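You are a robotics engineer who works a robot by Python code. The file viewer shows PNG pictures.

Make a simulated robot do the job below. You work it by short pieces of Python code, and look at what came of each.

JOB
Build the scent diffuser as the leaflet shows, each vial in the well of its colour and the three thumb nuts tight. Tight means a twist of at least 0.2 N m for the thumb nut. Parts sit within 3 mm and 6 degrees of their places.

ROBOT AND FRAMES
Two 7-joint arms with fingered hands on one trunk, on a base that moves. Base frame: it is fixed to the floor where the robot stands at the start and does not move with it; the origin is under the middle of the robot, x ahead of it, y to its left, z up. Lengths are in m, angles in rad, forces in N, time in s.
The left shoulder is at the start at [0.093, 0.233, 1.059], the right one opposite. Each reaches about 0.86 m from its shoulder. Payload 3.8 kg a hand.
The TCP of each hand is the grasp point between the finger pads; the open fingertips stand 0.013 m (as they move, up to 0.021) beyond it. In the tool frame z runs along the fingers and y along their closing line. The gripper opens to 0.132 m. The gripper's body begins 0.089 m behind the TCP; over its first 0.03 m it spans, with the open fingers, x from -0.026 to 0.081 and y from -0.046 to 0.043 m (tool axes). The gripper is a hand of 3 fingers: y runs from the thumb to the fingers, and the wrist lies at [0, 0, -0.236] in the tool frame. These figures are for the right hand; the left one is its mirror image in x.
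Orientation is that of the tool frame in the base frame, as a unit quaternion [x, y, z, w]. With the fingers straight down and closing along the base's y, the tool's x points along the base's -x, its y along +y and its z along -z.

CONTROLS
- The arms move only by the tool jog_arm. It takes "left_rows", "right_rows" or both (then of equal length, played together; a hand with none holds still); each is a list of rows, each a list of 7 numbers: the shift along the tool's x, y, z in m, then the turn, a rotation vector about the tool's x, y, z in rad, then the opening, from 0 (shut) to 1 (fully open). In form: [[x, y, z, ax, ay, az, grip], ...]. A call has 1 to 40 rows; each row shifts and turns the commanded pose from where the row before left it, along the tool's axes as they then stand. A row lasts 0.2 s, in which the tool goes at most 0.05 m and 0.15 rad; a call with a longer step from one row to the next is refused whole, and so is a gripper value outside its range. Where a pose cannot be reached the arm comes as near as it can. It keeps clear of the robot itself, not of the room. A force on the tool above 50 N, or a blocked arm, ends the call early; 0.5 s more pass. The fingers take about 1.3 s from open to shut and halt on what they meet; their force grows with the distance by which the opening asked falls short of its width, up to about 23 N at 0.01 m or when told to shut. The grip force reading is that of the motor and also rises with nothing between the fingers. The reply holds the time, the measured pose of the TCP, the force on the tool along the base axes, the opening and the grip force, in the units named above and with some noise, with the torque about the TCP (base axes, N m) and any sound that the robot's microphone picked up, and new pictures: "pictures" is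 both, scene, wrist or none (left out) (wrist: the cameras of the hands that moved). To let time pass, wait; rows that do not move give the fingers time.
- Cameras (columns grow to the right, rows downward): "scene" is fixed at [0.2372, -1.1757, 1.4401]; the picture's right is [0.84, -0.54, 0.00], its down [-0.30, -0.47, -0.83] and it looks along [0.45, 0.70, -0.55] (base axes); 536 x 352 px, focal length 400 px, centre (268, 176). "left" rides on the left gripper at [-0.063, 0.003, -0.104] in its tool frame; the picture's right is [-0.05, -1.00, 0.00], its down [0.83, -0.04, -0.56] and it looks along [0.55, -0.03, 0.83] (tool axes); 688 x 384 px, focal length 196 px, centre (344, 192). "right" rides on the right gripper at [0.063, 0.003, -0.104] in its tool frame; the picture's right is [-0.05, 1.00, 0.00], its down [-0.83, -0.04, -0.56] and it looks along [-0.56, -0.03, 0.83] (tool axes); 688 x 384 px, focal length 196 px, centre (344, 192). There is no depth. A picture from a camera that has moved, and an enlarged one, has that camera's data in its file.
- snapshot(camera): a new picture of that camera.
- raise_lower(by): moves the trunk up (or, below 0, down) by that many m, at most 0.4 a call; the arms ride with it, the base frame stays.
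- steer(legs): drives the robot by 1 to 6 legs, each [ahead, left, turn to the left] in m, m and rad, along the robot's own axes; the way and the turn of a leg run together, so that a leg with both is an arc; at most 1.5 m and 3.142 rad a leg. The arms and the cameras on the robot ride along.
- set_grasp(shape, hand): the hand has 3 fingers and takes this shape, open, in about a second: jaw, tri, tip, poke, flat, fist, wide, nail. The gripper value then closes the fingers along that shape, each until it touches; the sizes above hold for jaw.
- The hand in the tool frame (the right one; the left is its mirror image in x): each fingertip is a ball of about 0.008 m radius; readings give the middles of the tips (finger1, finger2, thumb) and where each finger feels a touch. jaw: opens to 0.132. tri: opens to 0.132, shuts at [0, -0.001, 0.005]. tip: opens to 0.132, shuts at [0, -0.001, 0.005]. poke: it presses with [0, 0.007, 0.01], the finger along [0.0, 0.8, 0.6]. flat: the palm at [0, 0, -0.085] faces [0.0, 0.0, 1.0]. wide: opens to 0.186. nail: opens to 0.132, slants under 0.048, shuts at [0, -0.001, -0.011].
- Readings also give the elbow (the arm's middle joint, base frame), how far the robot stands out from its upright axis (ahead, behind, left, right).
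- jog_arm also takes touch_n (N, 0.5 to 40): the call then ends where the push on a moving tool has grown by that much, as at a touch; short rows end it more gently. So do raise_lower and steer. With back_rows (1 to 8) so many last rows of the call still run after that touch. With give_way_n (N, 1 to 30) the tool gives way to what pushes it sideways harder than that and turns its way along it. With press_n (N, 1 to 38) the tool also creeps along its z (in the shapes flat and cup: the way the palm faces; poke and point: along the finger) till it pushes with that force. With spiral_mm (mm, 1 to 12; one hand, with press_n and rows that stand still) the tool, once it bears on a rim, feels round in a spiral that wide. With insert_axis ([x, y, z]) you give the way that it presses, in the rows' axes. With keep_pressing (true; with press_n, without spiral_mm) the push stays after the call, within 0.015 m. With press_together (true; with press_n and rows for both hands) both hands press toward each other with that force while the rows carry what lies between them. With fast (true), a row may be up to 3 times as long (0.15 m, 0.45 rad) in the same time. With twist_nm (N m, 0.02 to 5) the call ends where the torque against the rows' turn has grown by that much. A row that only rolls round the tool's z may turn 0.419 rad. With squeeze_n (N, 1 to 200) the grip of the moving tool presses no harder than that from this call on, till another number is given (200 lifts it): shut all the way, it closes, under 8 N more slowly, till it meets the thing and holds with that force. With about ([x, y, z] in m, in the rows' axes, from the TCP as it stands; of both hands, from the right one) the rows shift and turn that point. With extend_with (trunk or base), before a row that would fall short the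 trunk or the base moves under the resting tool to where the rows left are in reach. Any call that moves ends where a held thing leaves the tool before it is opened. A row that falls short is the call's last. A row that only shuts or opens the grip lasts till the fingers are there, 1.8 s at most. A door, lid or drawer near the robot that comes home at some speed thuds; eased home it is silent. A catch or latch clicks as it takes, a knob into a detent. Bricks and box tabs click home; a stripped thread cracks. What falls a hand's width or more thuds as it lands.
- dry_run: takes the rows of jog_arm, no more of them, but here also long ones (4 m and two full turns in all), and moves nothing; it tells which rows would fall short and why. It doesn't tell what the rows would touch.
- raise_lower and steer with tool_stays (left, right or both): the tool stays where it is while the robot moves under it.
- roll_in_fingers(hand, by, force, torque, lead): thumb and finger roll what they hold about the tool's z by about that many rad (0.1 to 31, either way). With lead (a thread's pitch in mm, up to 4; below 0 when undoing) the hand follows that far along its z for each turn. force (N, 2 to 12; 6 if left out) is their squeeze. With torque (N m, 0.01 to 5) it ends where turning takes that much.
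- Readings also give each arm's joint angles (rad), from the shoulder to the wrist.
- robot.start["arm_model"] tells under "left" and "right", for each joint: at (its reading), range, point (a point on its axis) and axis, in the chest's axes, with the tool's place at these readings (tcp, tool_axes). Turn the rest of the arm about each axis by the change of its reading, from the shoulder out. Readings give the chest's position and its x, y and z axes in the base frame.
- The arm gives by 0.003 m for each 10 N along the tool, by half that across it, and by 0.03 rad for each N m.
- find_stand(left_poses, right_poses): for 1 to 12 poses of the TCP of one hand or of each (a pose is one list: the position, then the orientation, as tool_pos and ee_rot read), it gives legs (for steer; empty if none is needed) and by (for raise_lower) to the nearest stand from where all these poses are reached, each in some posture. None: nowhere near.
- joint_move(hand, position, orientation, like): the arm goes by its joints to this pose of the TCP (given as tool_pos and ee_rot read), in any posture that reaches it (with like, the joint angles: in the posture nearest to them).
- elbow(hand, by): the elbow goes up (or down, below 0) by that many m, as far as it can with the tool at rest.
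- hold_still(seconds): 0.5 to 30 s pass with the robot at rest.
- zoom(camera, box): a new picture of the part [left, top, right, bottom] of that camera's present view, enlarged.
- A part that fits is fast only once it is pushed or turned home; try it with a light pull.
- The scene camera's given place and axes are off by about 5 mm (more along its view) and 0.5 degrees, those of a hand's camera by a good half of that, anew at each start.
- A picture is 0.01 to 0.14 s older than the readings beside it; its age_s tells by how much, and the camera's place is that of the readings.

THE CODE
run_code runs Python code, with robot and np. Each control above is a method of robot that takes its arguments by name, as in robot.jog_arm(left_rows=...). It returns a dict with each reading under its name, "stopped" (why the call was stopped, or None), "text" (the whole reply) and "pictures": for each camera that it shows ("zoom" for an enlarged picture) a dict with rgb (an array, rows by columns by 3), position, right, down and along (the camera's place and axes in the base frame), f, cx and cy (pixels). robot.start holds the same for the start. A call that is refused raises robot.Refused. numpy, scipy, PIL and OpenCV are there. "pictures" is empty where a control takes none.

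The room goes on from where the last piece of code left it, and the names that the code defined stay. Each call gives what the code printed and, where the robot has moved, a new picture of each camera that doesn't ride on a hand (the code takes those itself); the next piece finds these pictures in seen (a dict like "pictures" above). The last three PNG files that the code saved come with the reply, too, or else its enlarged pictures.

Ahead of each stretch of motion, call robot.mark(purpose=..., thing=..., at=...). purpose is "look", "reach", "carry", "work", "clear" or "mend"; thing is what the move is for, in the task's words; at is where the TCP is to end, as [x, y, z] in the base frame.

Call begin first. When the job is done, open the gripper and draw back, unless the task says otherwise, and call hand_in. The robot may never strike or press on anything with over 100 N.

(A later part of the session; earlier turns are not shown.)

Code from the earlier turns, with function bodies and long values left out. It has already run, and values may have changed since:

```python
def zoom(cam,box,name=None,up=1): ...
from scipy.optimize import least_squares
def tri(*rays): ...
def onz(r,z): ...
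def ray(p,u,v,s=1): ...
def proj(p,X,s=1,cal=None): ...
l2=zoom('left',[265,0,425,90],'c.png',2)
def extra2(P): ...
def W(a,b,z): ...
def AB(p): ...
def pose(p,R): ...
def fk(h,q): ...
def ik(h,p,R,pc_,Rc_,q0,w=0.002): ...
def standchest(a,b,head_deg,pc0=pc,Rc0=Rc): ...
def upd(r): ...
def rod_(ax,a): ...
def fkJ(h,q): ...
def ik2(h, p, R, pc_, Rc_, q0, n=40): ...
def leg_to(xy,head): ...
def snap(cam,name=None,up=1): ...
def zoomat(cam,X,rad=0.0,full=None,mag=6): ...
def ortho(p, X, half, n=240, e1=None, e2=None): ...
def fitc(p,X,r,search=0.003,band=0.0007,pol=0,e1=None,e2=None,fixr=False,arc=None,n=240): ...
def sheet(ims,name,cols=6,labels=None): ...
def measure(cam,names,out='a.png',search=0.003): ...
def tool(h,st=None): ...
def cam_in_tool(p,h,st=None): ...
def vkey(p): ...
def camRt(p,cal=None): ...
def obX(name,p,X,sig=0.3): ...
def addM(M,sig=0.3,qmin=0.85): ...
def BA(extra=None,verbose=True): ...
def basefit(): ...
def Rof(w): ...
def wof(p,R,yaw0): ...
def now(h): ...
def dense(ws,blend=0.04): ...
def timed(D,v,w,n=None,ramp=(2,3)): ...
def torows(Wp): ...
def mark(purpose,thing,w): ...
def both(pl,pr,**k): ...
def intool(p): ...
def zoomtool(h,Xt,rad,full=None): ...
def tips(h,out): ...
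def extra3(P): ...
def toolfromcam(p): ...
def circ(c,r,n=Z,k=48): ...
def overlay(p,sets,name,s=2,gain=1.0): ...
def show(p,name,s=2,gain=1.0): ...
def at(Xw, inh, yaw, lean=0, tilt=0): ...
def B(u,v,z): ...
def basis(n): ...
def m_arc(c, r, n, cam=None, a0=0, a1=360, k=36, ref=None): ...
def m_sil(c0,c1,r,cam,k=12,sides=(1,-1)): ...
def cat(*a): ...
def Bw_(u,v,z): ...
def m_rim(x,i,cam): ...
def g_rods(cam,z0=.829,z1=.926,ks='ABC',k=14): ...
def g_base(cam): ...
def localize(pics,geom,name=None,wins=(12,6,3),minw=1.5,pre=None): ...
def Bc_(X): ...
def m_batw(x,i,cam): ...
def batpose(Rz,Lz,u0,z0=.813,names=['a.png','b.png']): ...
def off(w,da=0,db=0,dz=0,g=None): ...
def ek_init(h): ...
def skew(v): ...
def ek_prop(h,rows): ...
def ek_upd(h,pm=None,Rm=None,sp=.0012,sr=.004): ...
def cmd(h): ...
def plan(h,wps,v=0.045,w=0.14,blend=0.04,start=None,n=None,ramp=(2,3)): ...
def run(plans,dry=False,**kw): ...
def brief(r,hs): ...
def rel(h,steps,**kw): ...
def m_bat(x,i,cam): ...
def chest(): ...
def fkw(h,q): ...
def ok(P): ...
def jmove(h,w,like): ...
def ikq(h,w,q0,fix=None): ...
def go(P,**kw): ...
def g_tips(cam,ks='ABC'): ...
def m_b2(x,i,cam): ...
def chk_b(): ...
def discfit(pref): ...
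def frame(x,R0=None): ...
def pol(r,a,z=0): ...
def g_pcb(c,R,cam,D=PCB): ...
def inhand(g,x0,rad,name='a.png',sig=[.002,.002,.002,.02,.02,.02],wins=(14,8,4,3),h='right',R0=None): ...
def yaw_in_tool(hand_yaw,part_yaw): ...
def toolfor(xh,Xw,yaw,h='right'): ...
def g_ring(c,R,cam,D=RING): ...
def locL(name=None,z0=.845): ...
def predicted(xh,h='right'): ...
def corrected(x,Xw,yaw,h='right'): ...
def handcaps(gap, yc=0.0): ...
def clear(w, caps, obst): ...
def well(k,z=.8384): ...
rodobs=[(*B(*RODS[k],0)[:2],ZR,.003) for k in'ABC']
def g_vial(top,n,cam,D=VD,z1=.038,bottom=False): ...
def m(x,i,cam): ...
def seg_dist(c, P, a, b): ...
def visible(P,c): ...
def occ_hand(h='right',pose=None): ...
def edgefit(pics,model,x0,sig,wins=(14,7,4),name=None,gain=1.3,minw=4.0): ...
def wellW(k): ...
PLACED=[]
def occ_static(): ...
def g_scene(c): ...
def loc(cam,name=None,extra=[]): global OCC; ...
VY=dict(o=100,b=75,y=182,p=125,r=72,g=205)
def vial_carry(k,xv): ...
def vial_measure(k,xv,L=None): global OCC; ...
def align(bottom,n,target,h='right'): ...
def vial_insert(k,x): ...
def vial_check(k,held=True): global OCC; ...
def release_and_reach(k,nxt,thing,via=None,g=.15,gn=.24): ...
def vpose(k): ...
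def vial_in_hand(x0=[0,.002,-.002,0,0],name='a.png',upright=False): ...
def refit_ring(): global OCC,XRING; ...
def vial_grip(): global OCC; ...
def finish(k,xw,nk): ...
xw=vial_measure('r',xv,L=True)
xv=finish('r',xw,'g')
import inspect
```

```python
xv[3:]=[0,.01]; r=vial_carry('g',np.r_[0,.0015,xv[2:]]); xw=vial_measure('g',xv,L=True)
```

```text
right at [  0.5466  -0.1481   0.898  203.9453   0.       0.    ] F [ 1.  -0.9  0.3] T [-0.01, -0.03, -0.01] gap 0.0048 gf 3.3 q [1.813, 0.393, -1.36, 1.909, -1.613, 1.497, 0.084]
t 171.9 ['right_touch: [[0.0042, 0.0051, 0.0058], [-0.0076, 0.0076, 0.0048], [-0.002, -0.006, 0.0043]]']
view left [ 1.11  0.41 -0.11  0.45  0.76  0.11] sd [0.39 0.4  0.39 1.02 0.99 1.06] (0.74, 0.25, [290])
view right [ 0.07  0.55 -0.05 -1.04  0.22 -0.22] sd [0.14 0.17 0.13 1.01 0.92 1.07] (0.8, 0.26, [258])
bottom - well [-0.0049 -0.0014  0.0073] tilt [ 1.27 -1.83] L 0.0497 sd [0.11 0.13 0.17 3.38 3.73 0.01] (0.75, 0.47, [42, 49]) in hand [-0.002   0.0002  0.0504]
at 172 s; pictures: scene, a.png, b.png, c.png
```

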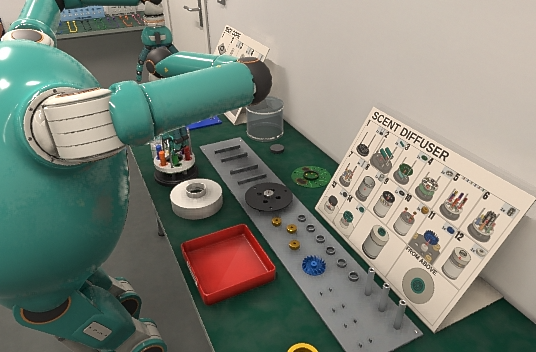

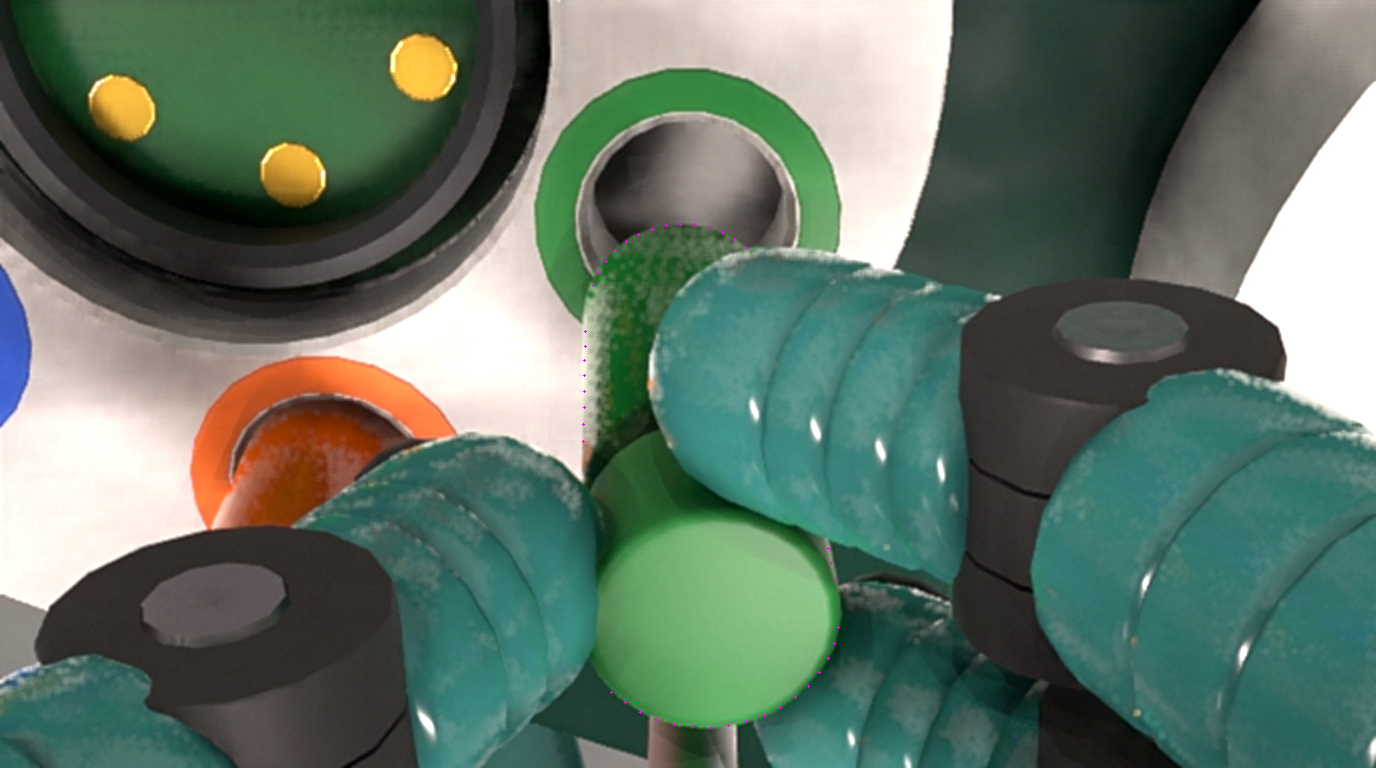

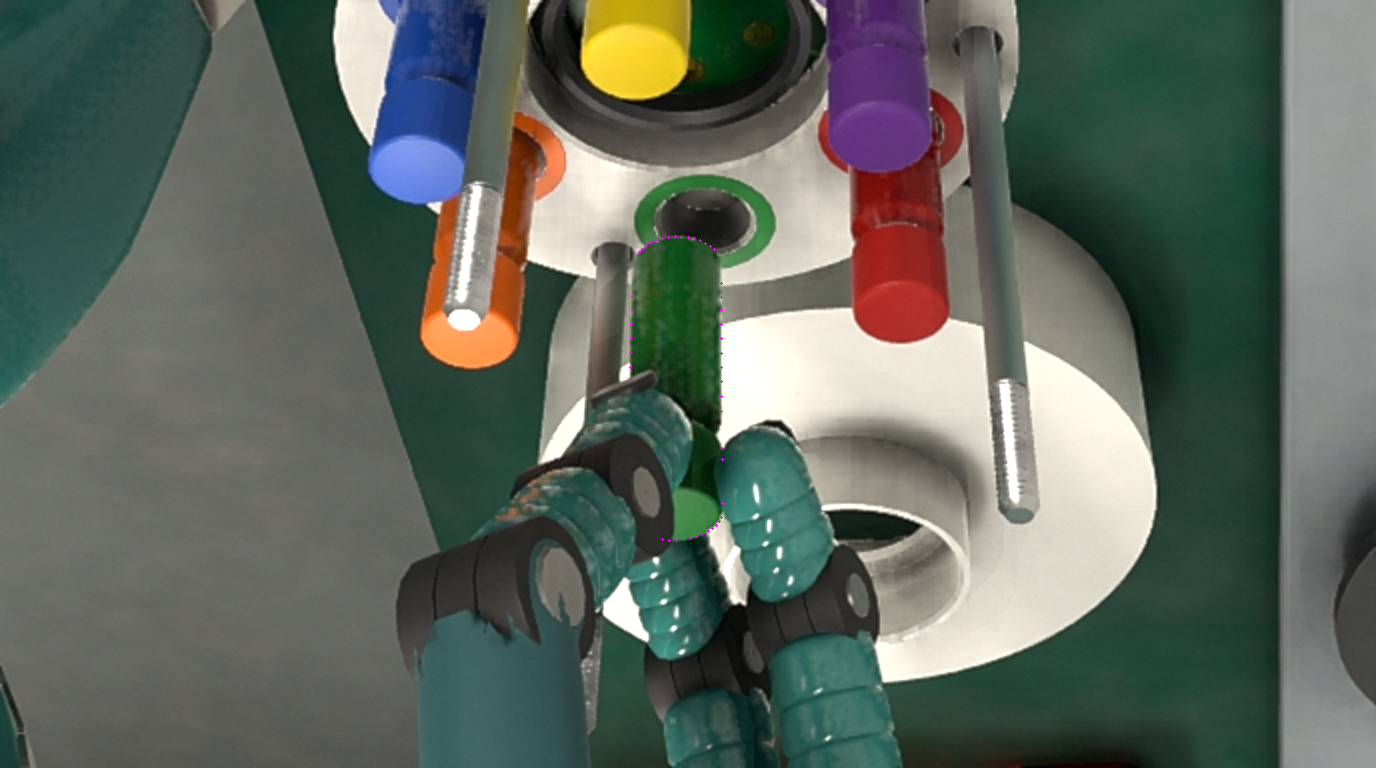

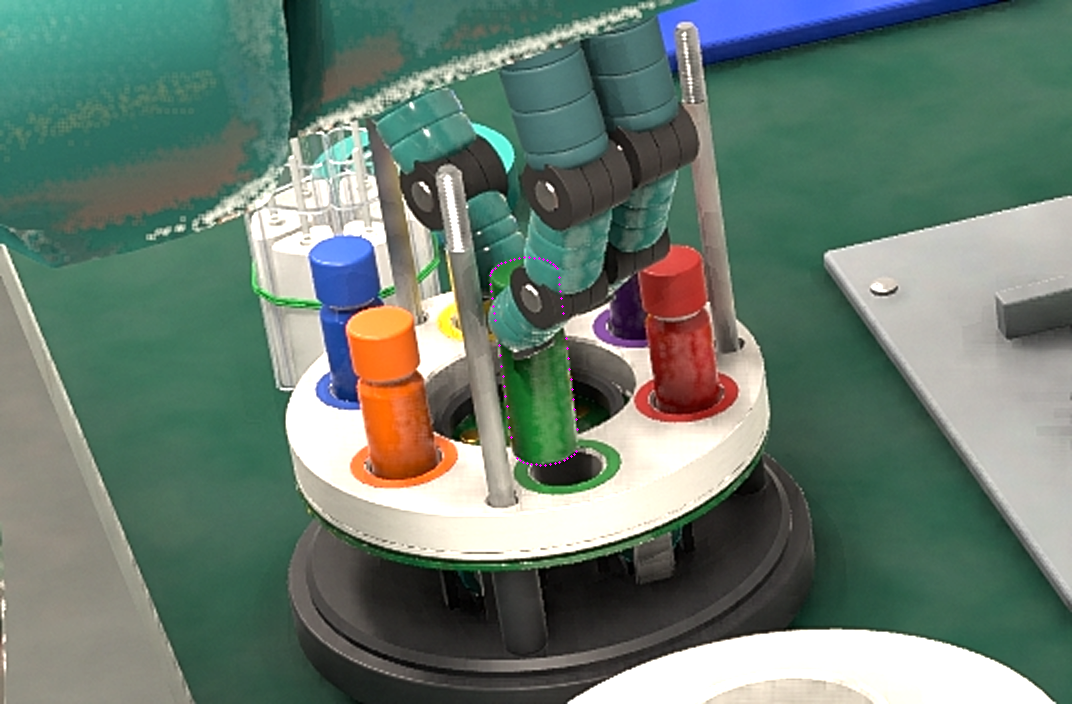

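```python
mark('carry','green vial',(0.551,-0.147,.879)); finish('g',xw,None)
```

```text
right at [  0.5508  -0.1447   0.8795 204.0674  -2.2772   0.4506] F [-0.7 -0.1  0.2] T [-0.01, 0.02, 0.03] gap 0.0053 gf 3.8 q [1.806, 0.353, -1.403, 1.861, -1.646, 1.501, 0.077]
t 174.4 ['right_touch: [[0.0054, 0.0046, 0.0051], [-0.0083, 0.008, 0.0061], [-0.0021, -0.0063, 0.0042]]', "stopped in row 10 (right hand): the force on the tool changed by as much as was asked; the commanded pose now lies on the row's line, as far along as the tool got"]
sank to -0.0115
view left [1.21 0.35 0.12 0.05 0.28 0.05] sd [0.4  0.4  0.4  1.01 1.   1.09] (0.71, 0.26, [277])
view right [-0.07  0.23  0.99 -2.44  0.04  0.11] sd [0.14 0.22 0.2  1.12 0.92 1.2 ] (0.68, 0.49, [218])
g top - well [0.001  0.0005 0.0393] tilt [ 0.43 -0.66] (0.53, 0.48, [34, 26])
at 174 s; pictures: scene, b.png, a.png
```

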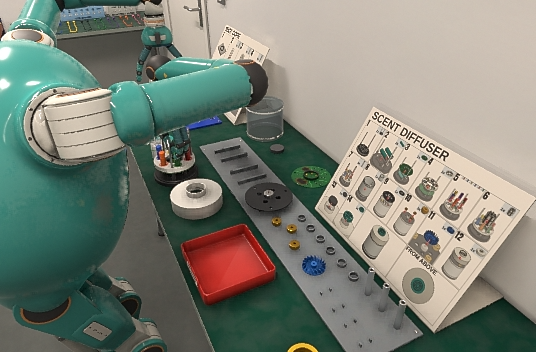

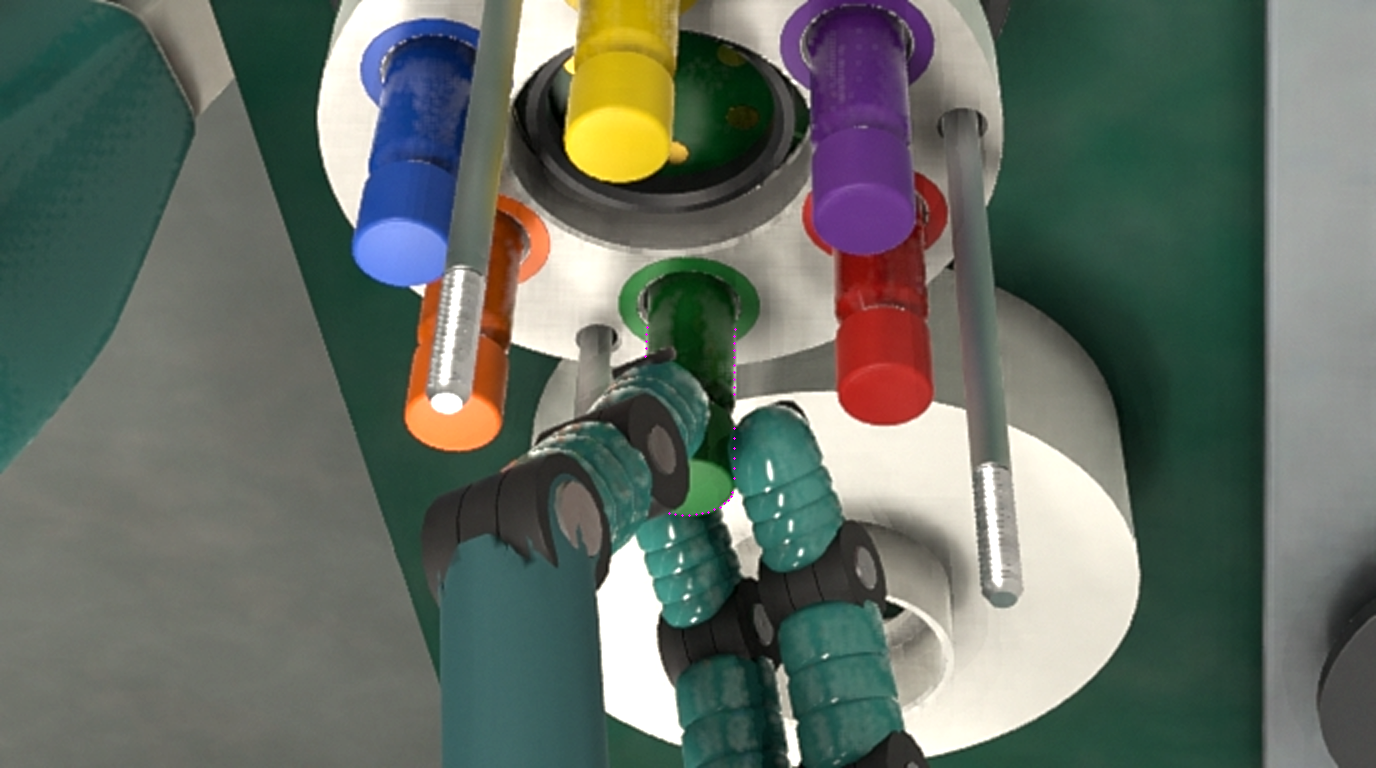

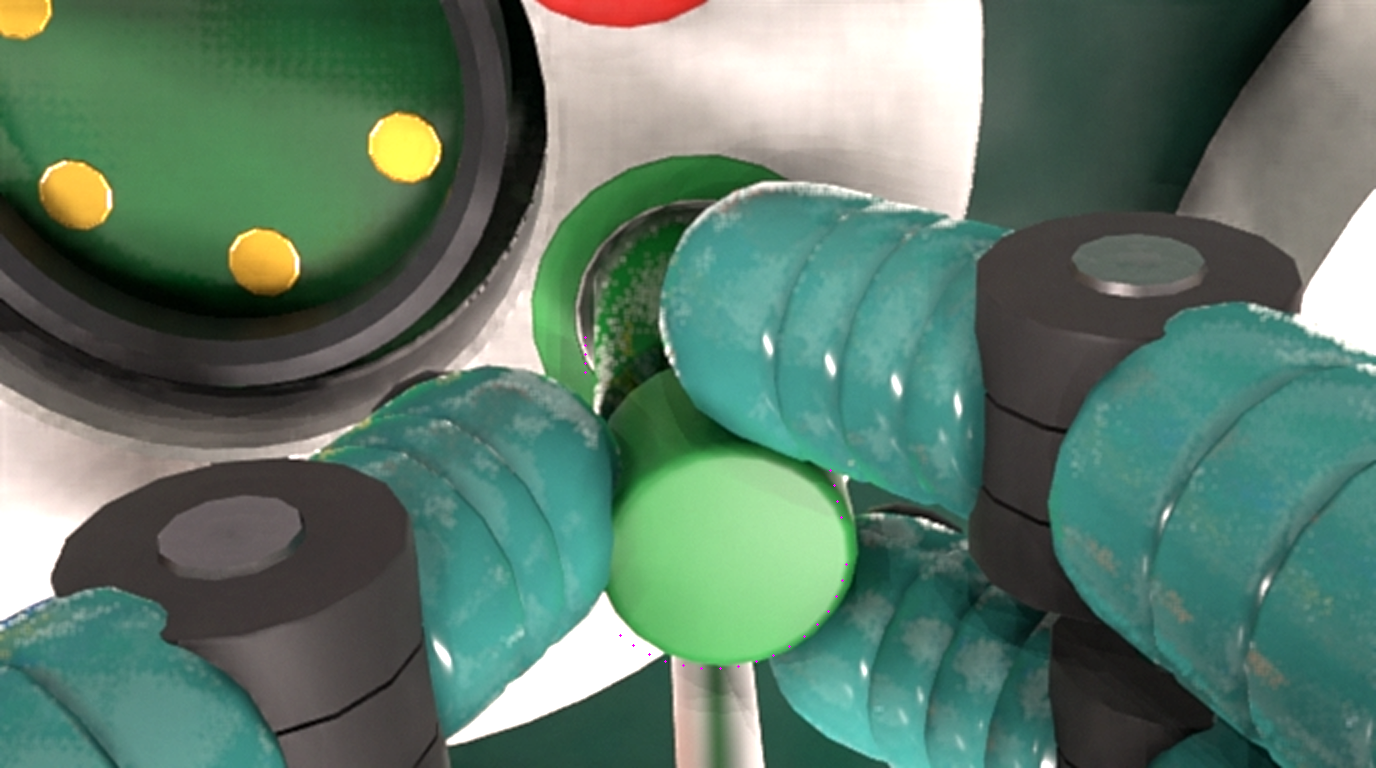

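```python
pl=snap('left','a.png',2)
pc=zoomat('left',W(.52,.01,.82),.05); show(pc,'b.png',1,1.0)
pz=zoom('scene',[440,180,520,250],'c.png')
```

```text
at 174 s; pictures: a.png, b.png, c.png
```

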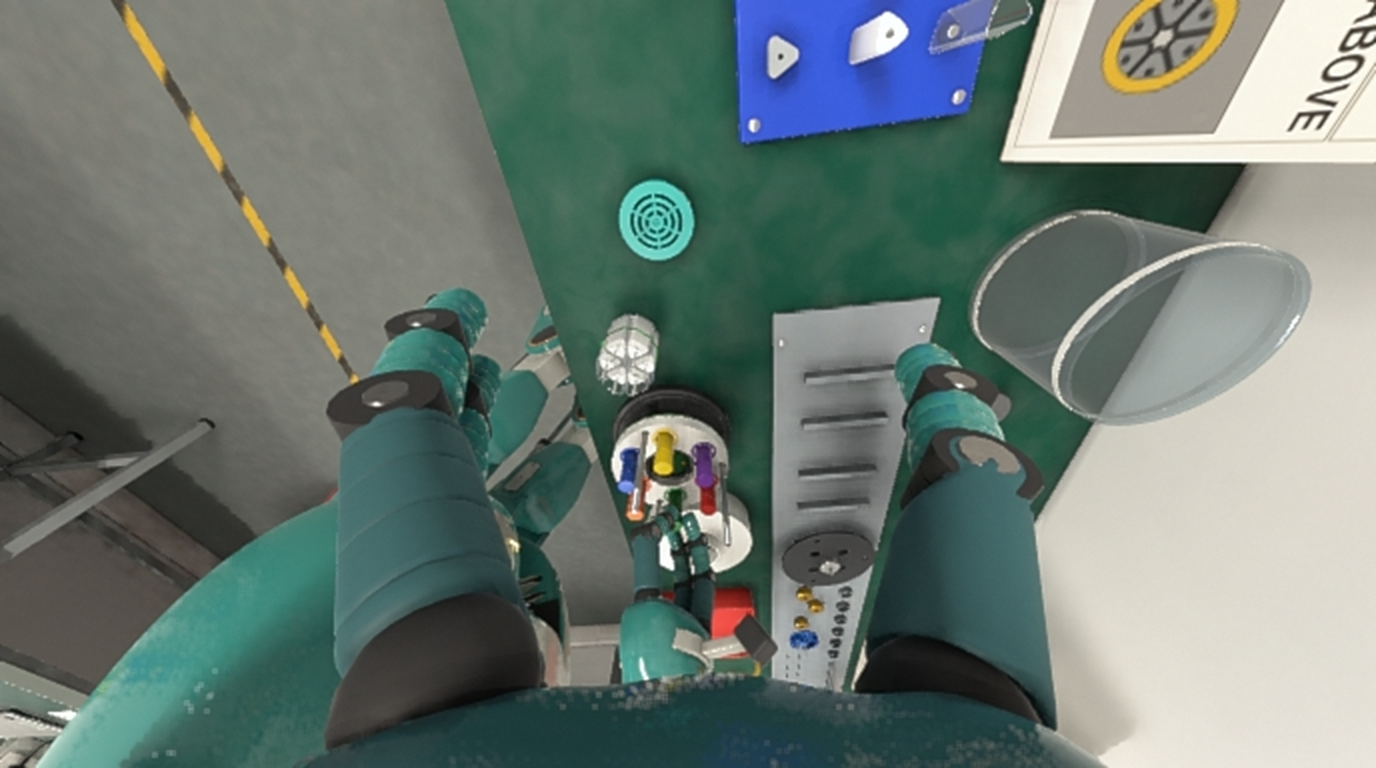

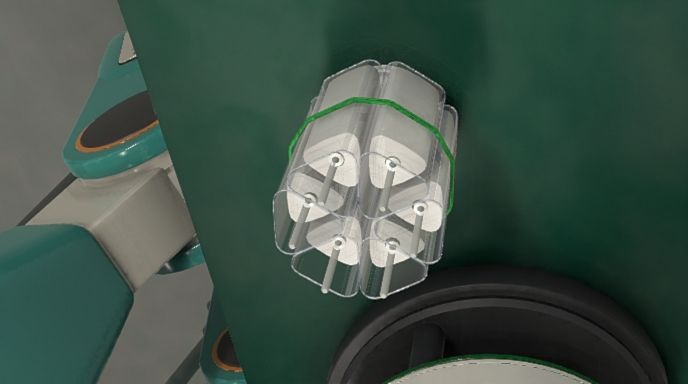

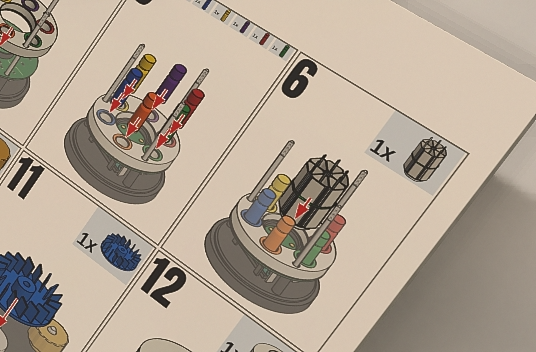

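```python
pz=zoom('scene',[440,195,530,254],'a.png',3)
pz2=zoom('scene',[315,150,405,209],'b.png',3)
pc=zoomat('left',W(.52,.01,.82),.03); show(pc,'c.png',2,1.0)
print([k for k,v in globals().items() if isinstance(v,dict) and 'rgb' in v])
```

```text
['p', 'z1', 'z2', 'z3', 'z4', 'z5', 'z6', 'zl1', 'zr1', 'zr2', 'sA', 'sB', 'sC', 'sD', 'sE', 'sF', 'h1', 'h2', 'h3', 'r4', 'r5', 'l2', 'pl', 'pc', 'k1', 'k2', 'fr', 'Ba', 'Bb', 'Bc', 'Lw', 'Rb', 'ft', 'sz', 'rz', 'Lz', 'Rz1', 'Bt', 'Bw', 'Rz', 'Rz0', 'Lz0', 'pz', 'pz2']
at 174 s; pictures: a.png, b.png, c.png
```

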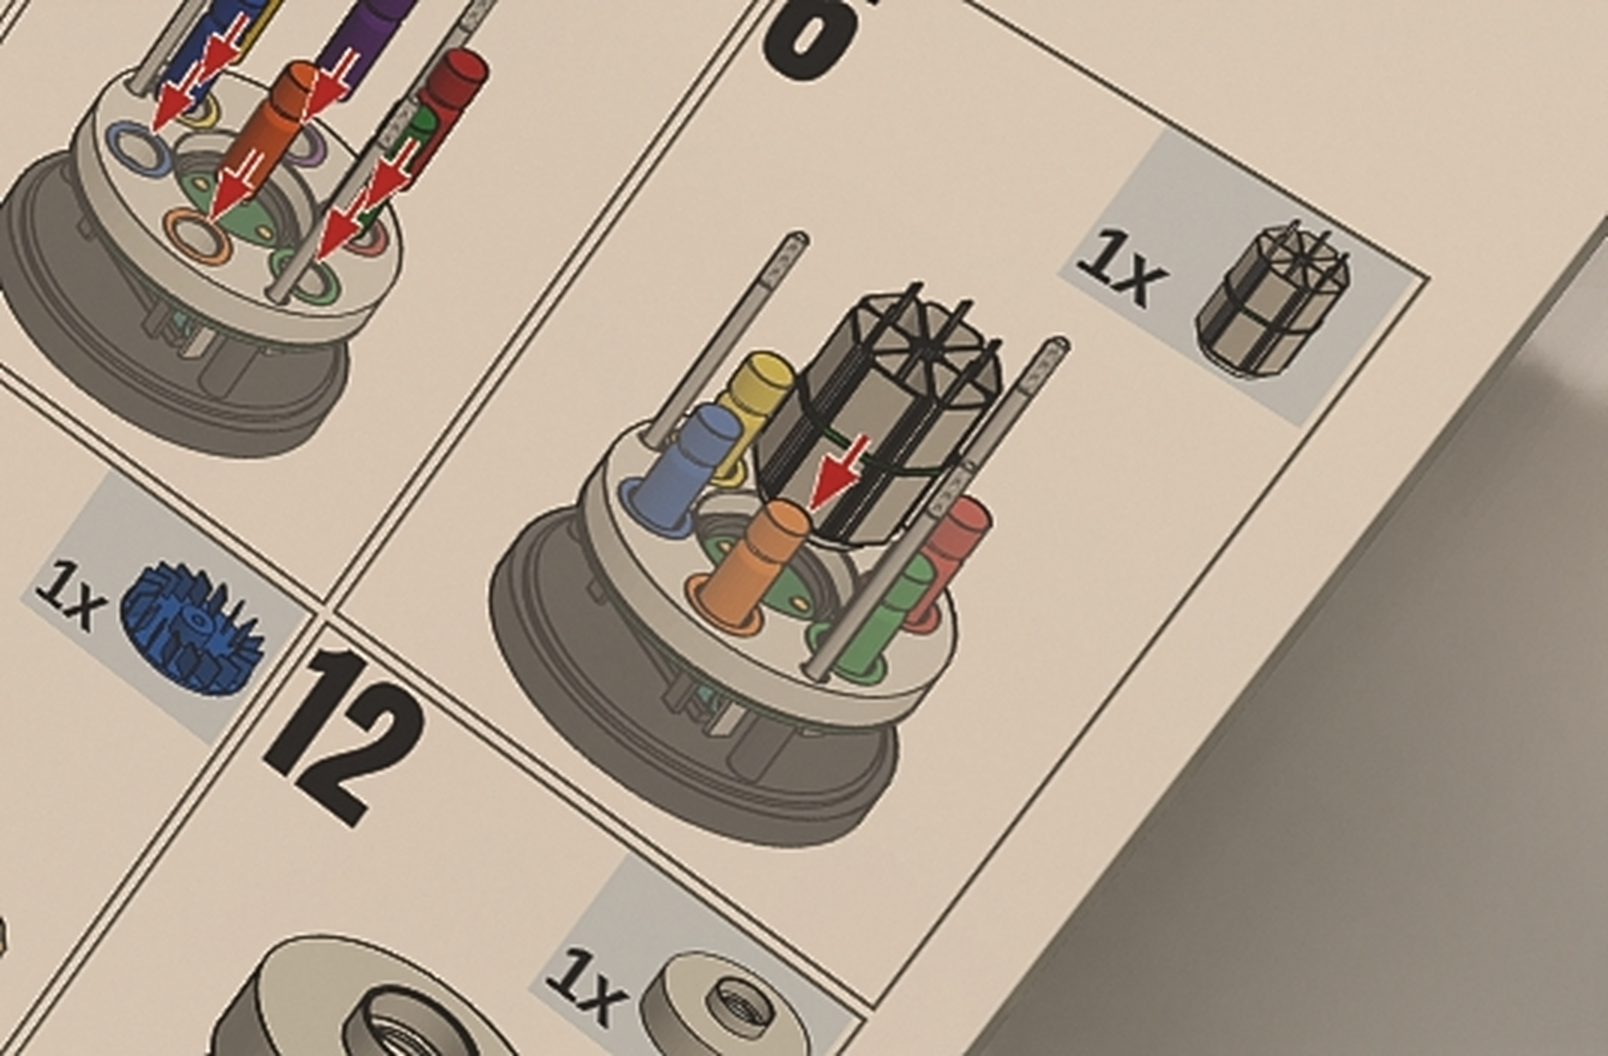

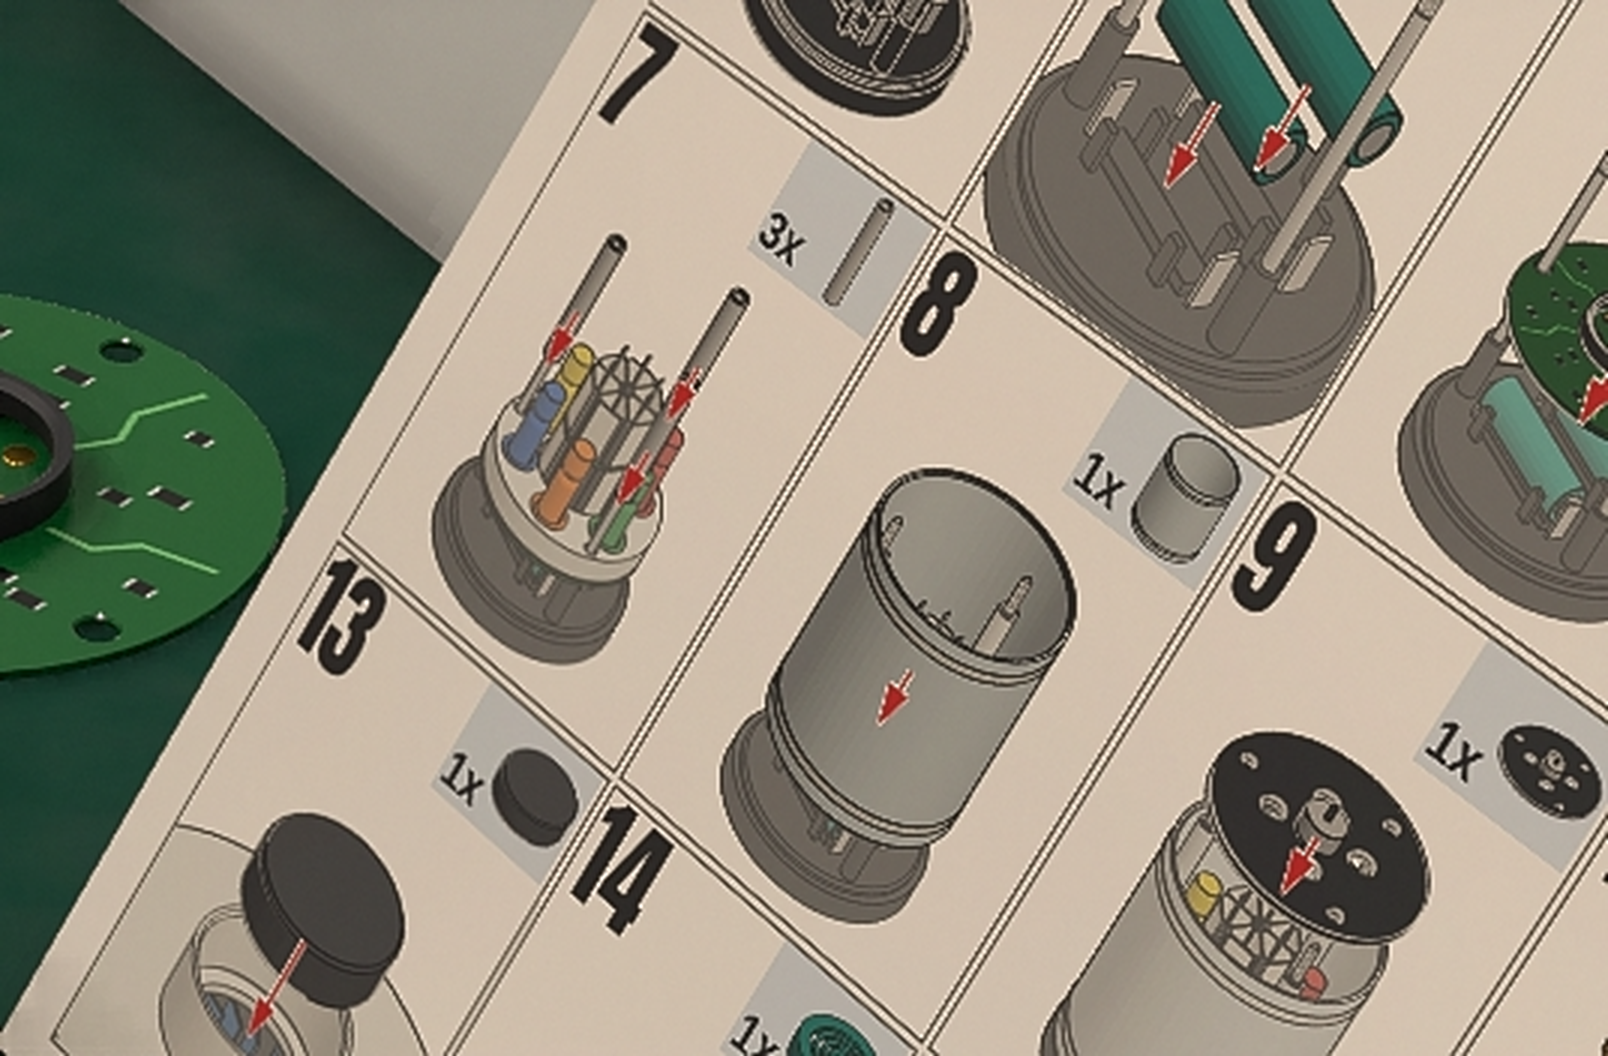

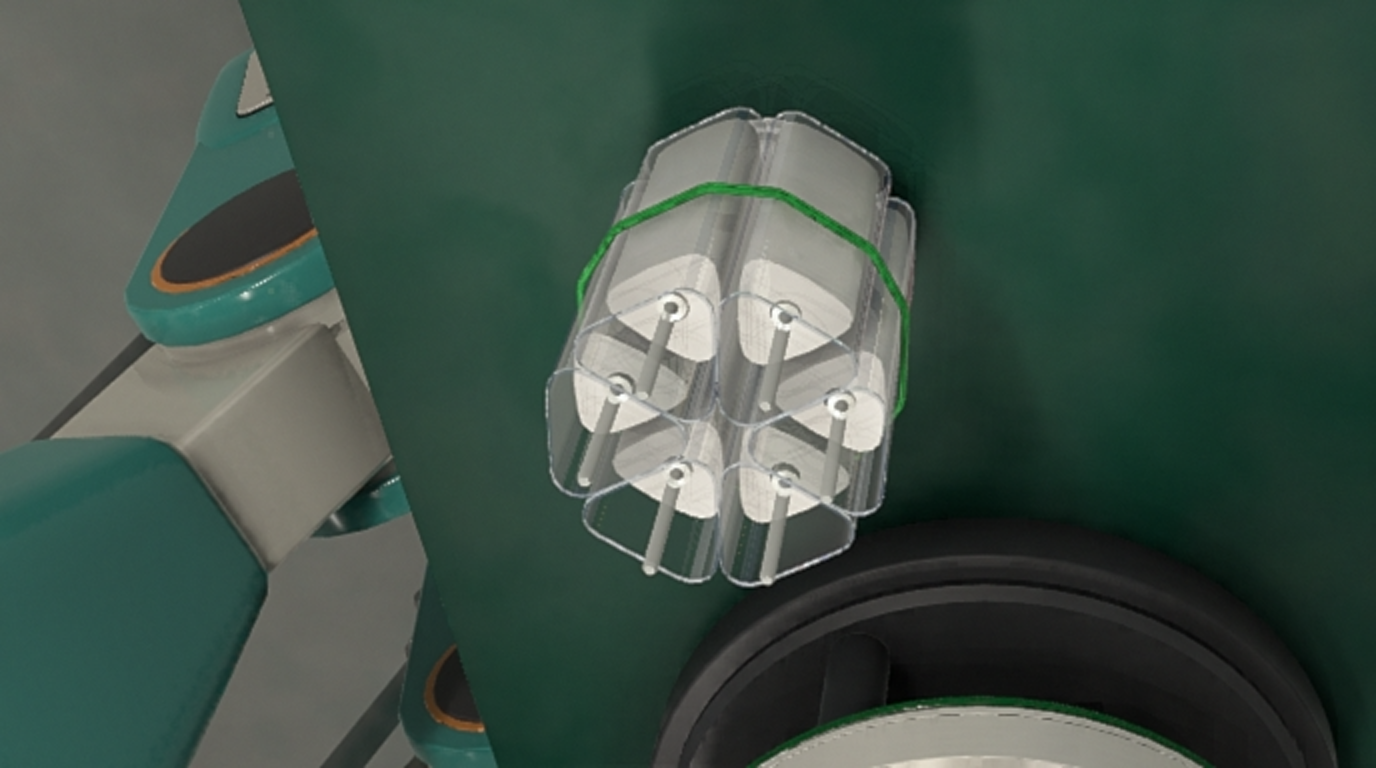

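```python
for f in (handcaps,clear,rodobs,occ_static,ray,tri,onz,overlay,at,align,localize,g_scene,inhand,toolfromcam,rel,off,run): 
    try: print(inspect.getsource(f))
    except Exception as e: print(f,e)
ps=zoomat('scene',W(.52,.01,.82),.03); show(ps,'a.png',3,1.0); show(l2,'b.png',2,1.0)
```

```text
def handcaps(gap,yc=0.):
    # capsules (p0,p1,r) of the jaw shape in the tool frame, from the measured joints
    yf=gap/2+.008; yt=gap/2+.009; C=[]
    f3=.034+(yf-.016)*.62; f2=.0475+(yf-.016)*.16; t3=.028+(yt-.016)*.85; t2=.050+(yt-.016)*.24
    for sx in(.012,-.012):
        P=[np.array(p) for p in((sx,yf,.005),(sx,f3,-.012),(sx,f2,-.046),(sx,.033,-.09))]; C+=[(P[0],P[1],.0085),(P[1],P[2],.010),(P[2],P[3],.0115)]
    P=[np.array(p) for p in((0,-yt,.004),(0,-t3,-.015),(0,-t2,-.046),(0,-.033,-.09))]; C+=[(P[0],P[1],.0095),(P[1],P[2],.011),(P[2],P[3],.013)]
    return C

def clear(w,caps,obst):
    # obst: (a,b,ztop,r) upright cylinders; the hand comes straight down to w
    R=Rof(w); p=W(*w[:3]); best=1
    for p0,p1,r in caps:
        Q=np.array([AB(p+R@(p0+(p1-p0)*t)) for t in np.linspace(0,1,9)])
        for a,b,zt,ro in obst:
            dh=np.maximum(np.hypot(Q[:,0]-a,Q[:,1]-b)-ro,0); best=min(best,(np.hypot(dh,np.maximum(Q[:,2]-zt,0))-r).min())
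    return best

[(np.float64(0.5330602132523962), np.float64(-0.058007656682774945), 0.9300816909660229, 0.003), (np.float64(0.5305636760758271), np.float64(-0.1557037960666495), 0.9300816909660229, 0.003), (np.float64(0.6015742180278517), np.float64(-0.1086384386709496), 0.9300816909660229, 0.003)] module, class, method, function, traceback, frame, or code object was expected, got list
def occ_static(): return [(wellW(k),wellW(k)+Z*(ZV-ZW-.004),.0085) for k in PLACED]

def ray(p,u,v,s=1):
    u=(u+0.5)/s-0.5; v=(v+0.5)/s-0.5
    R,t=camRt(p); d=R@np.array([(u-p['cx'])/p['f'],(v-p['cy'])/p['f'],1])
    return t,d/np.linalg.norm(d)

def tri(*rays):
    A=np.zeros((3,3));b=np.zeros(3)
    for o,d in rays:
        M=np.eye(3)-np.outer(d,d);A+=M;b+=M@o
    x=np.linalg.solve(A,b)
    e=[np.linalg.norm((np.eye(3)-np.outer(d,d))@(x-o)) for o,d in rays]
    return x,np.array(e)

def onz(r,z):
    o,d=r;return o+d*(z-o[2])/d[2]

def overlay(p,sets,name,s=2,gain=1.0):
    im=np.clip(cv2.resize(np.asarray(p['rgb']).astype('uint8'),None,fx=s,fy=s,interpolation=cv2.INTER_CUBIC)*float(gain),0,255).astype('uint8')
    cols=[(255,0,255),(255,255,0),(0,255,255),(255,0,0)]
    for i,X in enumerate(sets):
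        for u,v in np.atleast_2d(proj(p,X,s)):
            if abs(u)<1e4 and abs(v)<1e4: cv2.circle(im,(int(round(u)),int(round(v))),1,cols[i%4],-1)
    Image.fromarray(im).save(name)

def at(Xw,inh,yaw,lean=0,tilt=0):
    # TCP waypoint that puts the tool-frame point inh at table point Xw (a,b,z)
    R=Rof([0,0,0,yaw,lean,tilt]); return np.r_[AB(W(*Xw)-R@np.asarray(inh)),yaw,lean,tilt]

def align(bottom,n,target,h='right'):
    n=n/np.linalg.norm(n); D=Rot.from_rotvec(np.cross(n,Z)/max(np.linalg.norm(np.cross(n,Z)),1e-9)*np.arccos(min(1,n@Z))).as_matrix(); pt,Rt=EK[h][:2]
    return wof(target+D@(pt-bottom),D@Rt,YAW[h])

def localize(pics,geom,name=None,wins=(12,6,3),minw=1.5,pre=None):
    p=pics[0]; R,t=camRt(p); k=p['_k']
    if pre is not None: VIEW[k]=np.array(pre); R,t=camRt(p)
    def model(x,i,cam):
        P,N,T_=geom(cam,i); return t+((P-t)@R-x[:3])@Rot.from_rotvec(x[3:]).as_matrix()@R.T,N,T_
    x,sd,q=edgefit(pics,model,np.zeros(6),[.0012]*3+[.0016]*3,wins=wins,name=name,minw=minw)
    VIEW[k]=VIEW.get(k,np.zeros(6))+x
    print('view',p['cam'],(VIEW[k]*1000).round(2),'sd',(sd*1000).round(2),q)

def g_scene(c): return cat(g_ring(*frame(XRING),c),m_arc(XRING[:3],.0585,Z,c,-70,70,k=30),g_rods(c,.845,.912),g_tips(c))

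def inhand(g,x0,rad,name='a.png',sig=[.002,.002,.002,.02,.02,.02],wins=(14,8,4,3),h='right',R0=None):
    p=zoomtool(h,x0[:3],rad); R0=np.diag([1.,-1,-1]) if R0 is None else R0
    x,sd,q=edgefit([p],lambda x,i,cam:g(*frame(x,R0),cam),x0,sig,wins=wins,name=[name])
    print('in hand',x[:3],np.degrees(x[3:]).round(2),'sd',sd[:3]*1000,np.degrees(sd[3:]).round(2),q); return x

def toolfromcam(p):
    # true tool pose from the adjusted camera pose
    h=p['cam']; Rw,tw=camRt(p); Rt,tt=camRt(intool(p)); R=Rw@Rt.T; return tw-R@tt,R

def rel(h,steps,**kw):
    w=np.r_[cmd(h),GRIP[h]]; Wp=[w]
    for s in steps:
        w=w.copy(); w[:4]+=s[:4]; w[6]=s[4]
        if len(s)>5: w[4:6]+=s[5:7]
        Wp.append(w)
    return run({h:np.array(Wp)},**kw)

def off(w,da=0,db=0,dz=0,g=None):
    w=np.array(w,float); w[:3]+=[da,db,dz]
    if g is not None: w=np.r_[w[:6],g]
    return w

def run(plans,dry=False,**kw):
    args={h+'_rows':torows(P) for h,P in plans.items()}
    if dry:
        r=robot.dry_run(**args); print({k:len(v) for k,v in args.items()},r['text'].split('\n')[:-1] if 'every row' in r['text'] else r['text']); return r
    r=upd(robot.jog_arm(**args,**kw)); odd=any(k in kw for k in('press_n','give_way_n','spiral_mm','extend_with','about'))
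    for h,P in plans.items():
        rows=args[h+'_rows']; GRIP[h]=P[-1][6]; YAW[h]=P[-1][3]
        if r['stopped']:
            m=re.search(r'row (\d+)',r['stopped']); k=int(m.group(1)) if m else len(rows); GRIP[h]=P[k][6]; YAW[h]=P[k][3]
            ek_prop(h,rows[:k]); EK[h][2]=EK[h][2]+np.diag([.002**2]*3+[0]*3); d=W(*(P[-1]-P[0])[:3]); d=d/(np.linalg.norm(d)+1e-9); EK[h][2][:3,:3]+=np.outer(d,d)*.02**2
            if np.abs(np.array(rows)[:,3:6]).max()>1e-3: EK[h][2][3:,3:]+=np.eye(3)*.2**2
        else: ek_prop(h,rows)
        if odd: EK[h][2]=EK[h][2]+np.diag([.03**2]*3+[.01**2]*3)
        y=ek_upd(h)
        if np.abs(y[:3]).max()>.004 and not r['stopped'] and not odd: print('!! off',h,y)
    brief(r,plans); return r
at 174 s; pictures: a.png, b.png
```

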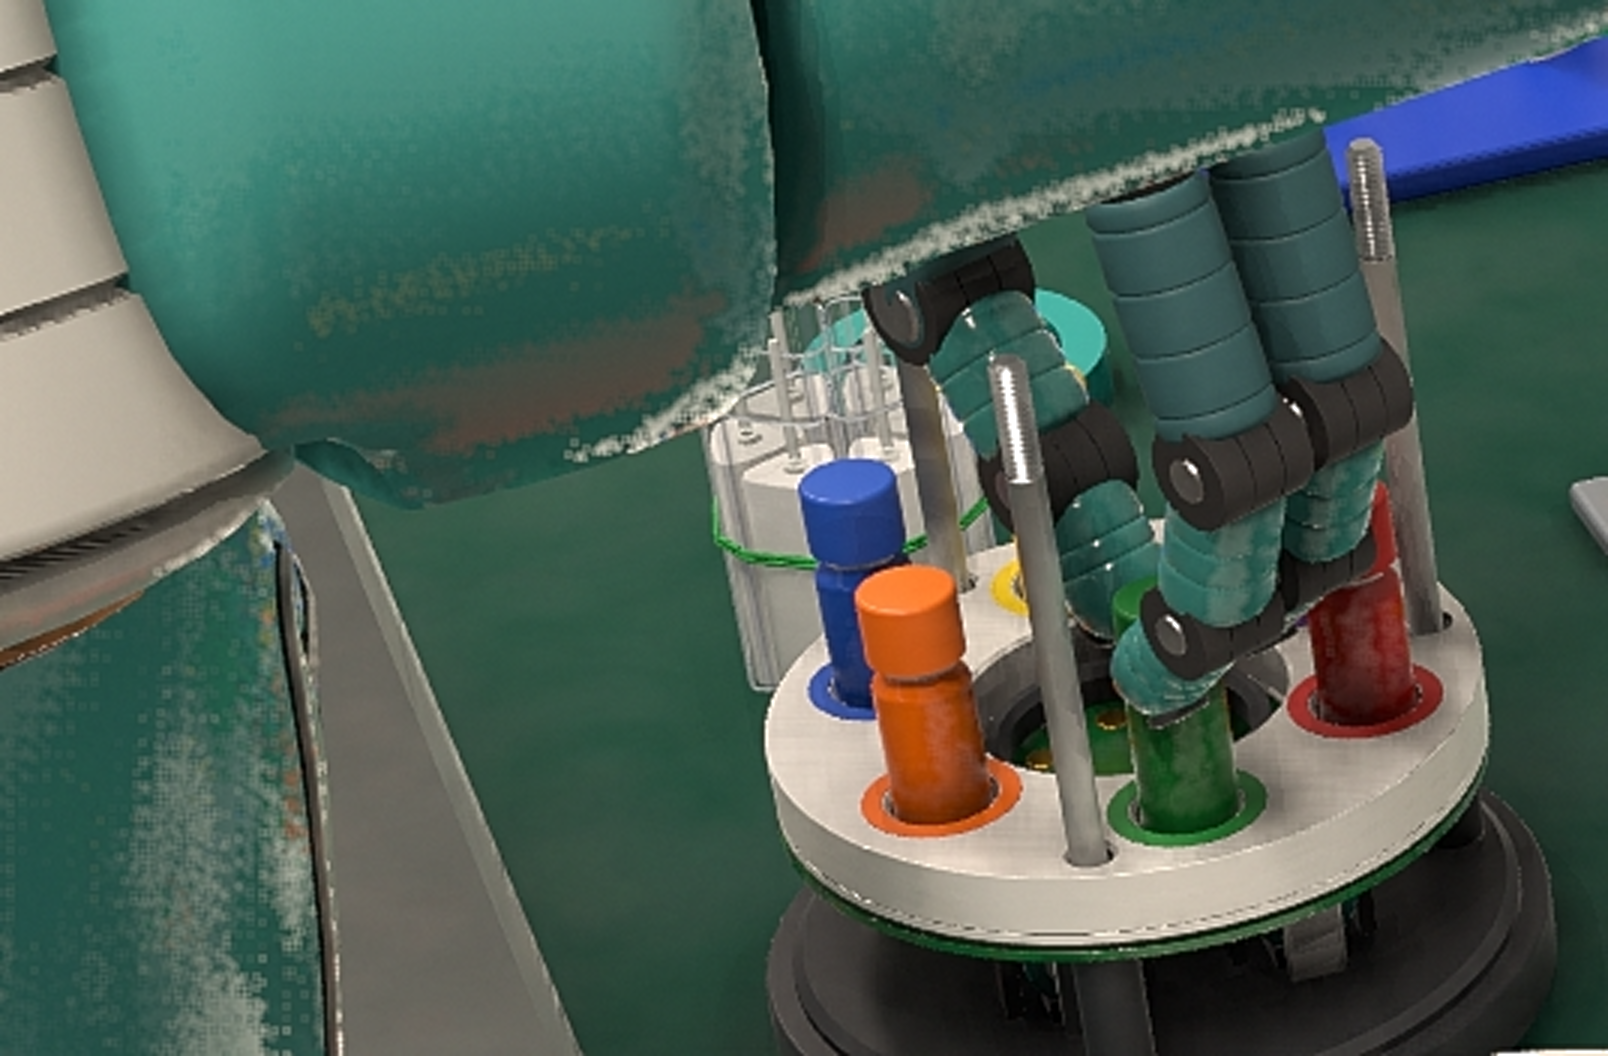

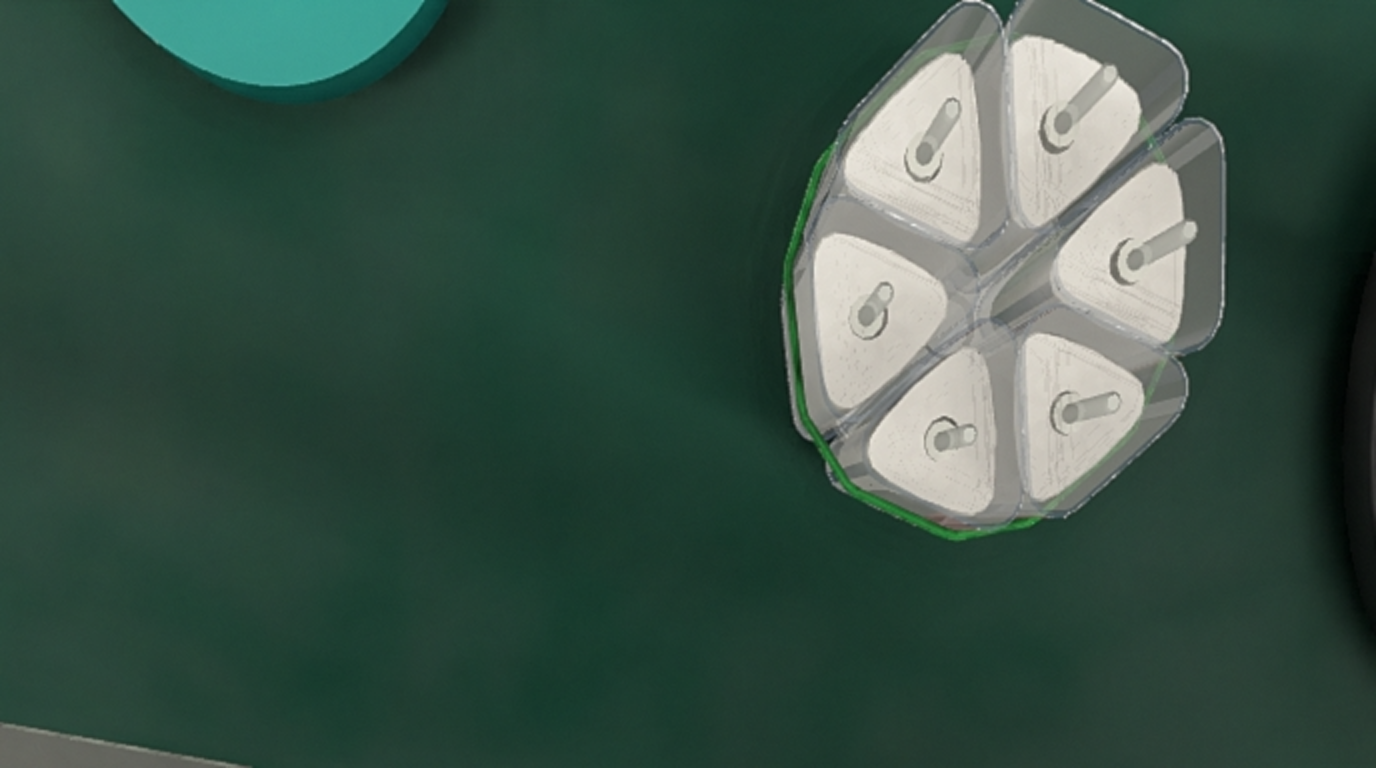

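```python
loc('left')
pc=zoomat('left',W(.52,.01,.82),.03)
OBS=[(pc,2,0,[(584,481),(642,396),(765,406),(827,499),(767,580),(650,570)]),(pc,2,1,[(620,388),(672,307),(786,316),(841,403),(785,476),(678,473)]),
(l2,2,0,[(953,105),(1108,72),(1189,229),(1113,402),(969,435),(885,291)]),(l2,2,1,[(924,152),(1062,122),(1134,260),(1069,411),(940,439),(866,314)]),
(ps,3,0,[(775,343)]),(ps,3,1,[(795,461),(885,450),(748,430)])]
def pins(x,lvl): 
    t=x[2]+np.radians(60)*np.arange(6); return np.array([W(x[0]+x[3]*np.cos(q),x[1]+x[3]*np.sin(q),x[4+lvl]) for q in t])
c0,e=tri(ray(pc,*np.mean(OBS[0][3],0),2),ray(l2,*np.mean(OBS[2][3],0),2)); print(AB(c0),e)
def res(x):
    o=[]
    for p,s,l,uv in OBS:
        q=proj(p,pins(x,l),s)
        for u in uv: d=q-u; o+=list(d[np.linalg.norm(d,axis=1).argmin()]/s)
    return np.array(o)
best=min((least_squares(res,[*AB(c0)[:2],np.radians(y),.0158,AB(c0)[2],AB(c0)[2]-.018],x_scale=[.001,.001,.05,.001,.001,.001]) for y in(0,20,40)),key=lambda s:s.cost)
xc=best.x; print(xc,np.degrees(xc[2]),best.fun.round(1))
overlay(pc,[pins(xc,0),pins(xc,1)],'a.png')
```

```text
view left [ 1.35  0.44  0.12  0.29 -0.03  0.31] sd [0.39 0.39 0.4  0.99 1.   1.07] (0.73, 0.27, [288])
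[0.5312 0.0182 0.8603] [0.0002 0.0002]
[0.5309 0.0181 0.8439 0.0162 0.8603 0.8353] 48.35445128476306 [ 0.7  0.5  0.4  0.8  0.3  0.2 -0.9 -0.2 -0.9 -0.8 -0.9  0.2 -1.2 -0.1 -0.  -0.2  0.5 -0.5  0.7  0.4  0.3  2.4 -1.1  0.  -0.8  0.7 -0.5  0.2 -1.8 -0.2 -0.2
  0.2  0.2 -2.   1.  -0.1 -0.5 -0.9 -0.1 -0.9 -0.1 -0.6  0.6  1.6  0.6  0.5  0.2  0.1 -0.5 -0.8  0.6  1.1  1.5  0.8  0.2  1.3]
at 174 s; pictures: a.png
```

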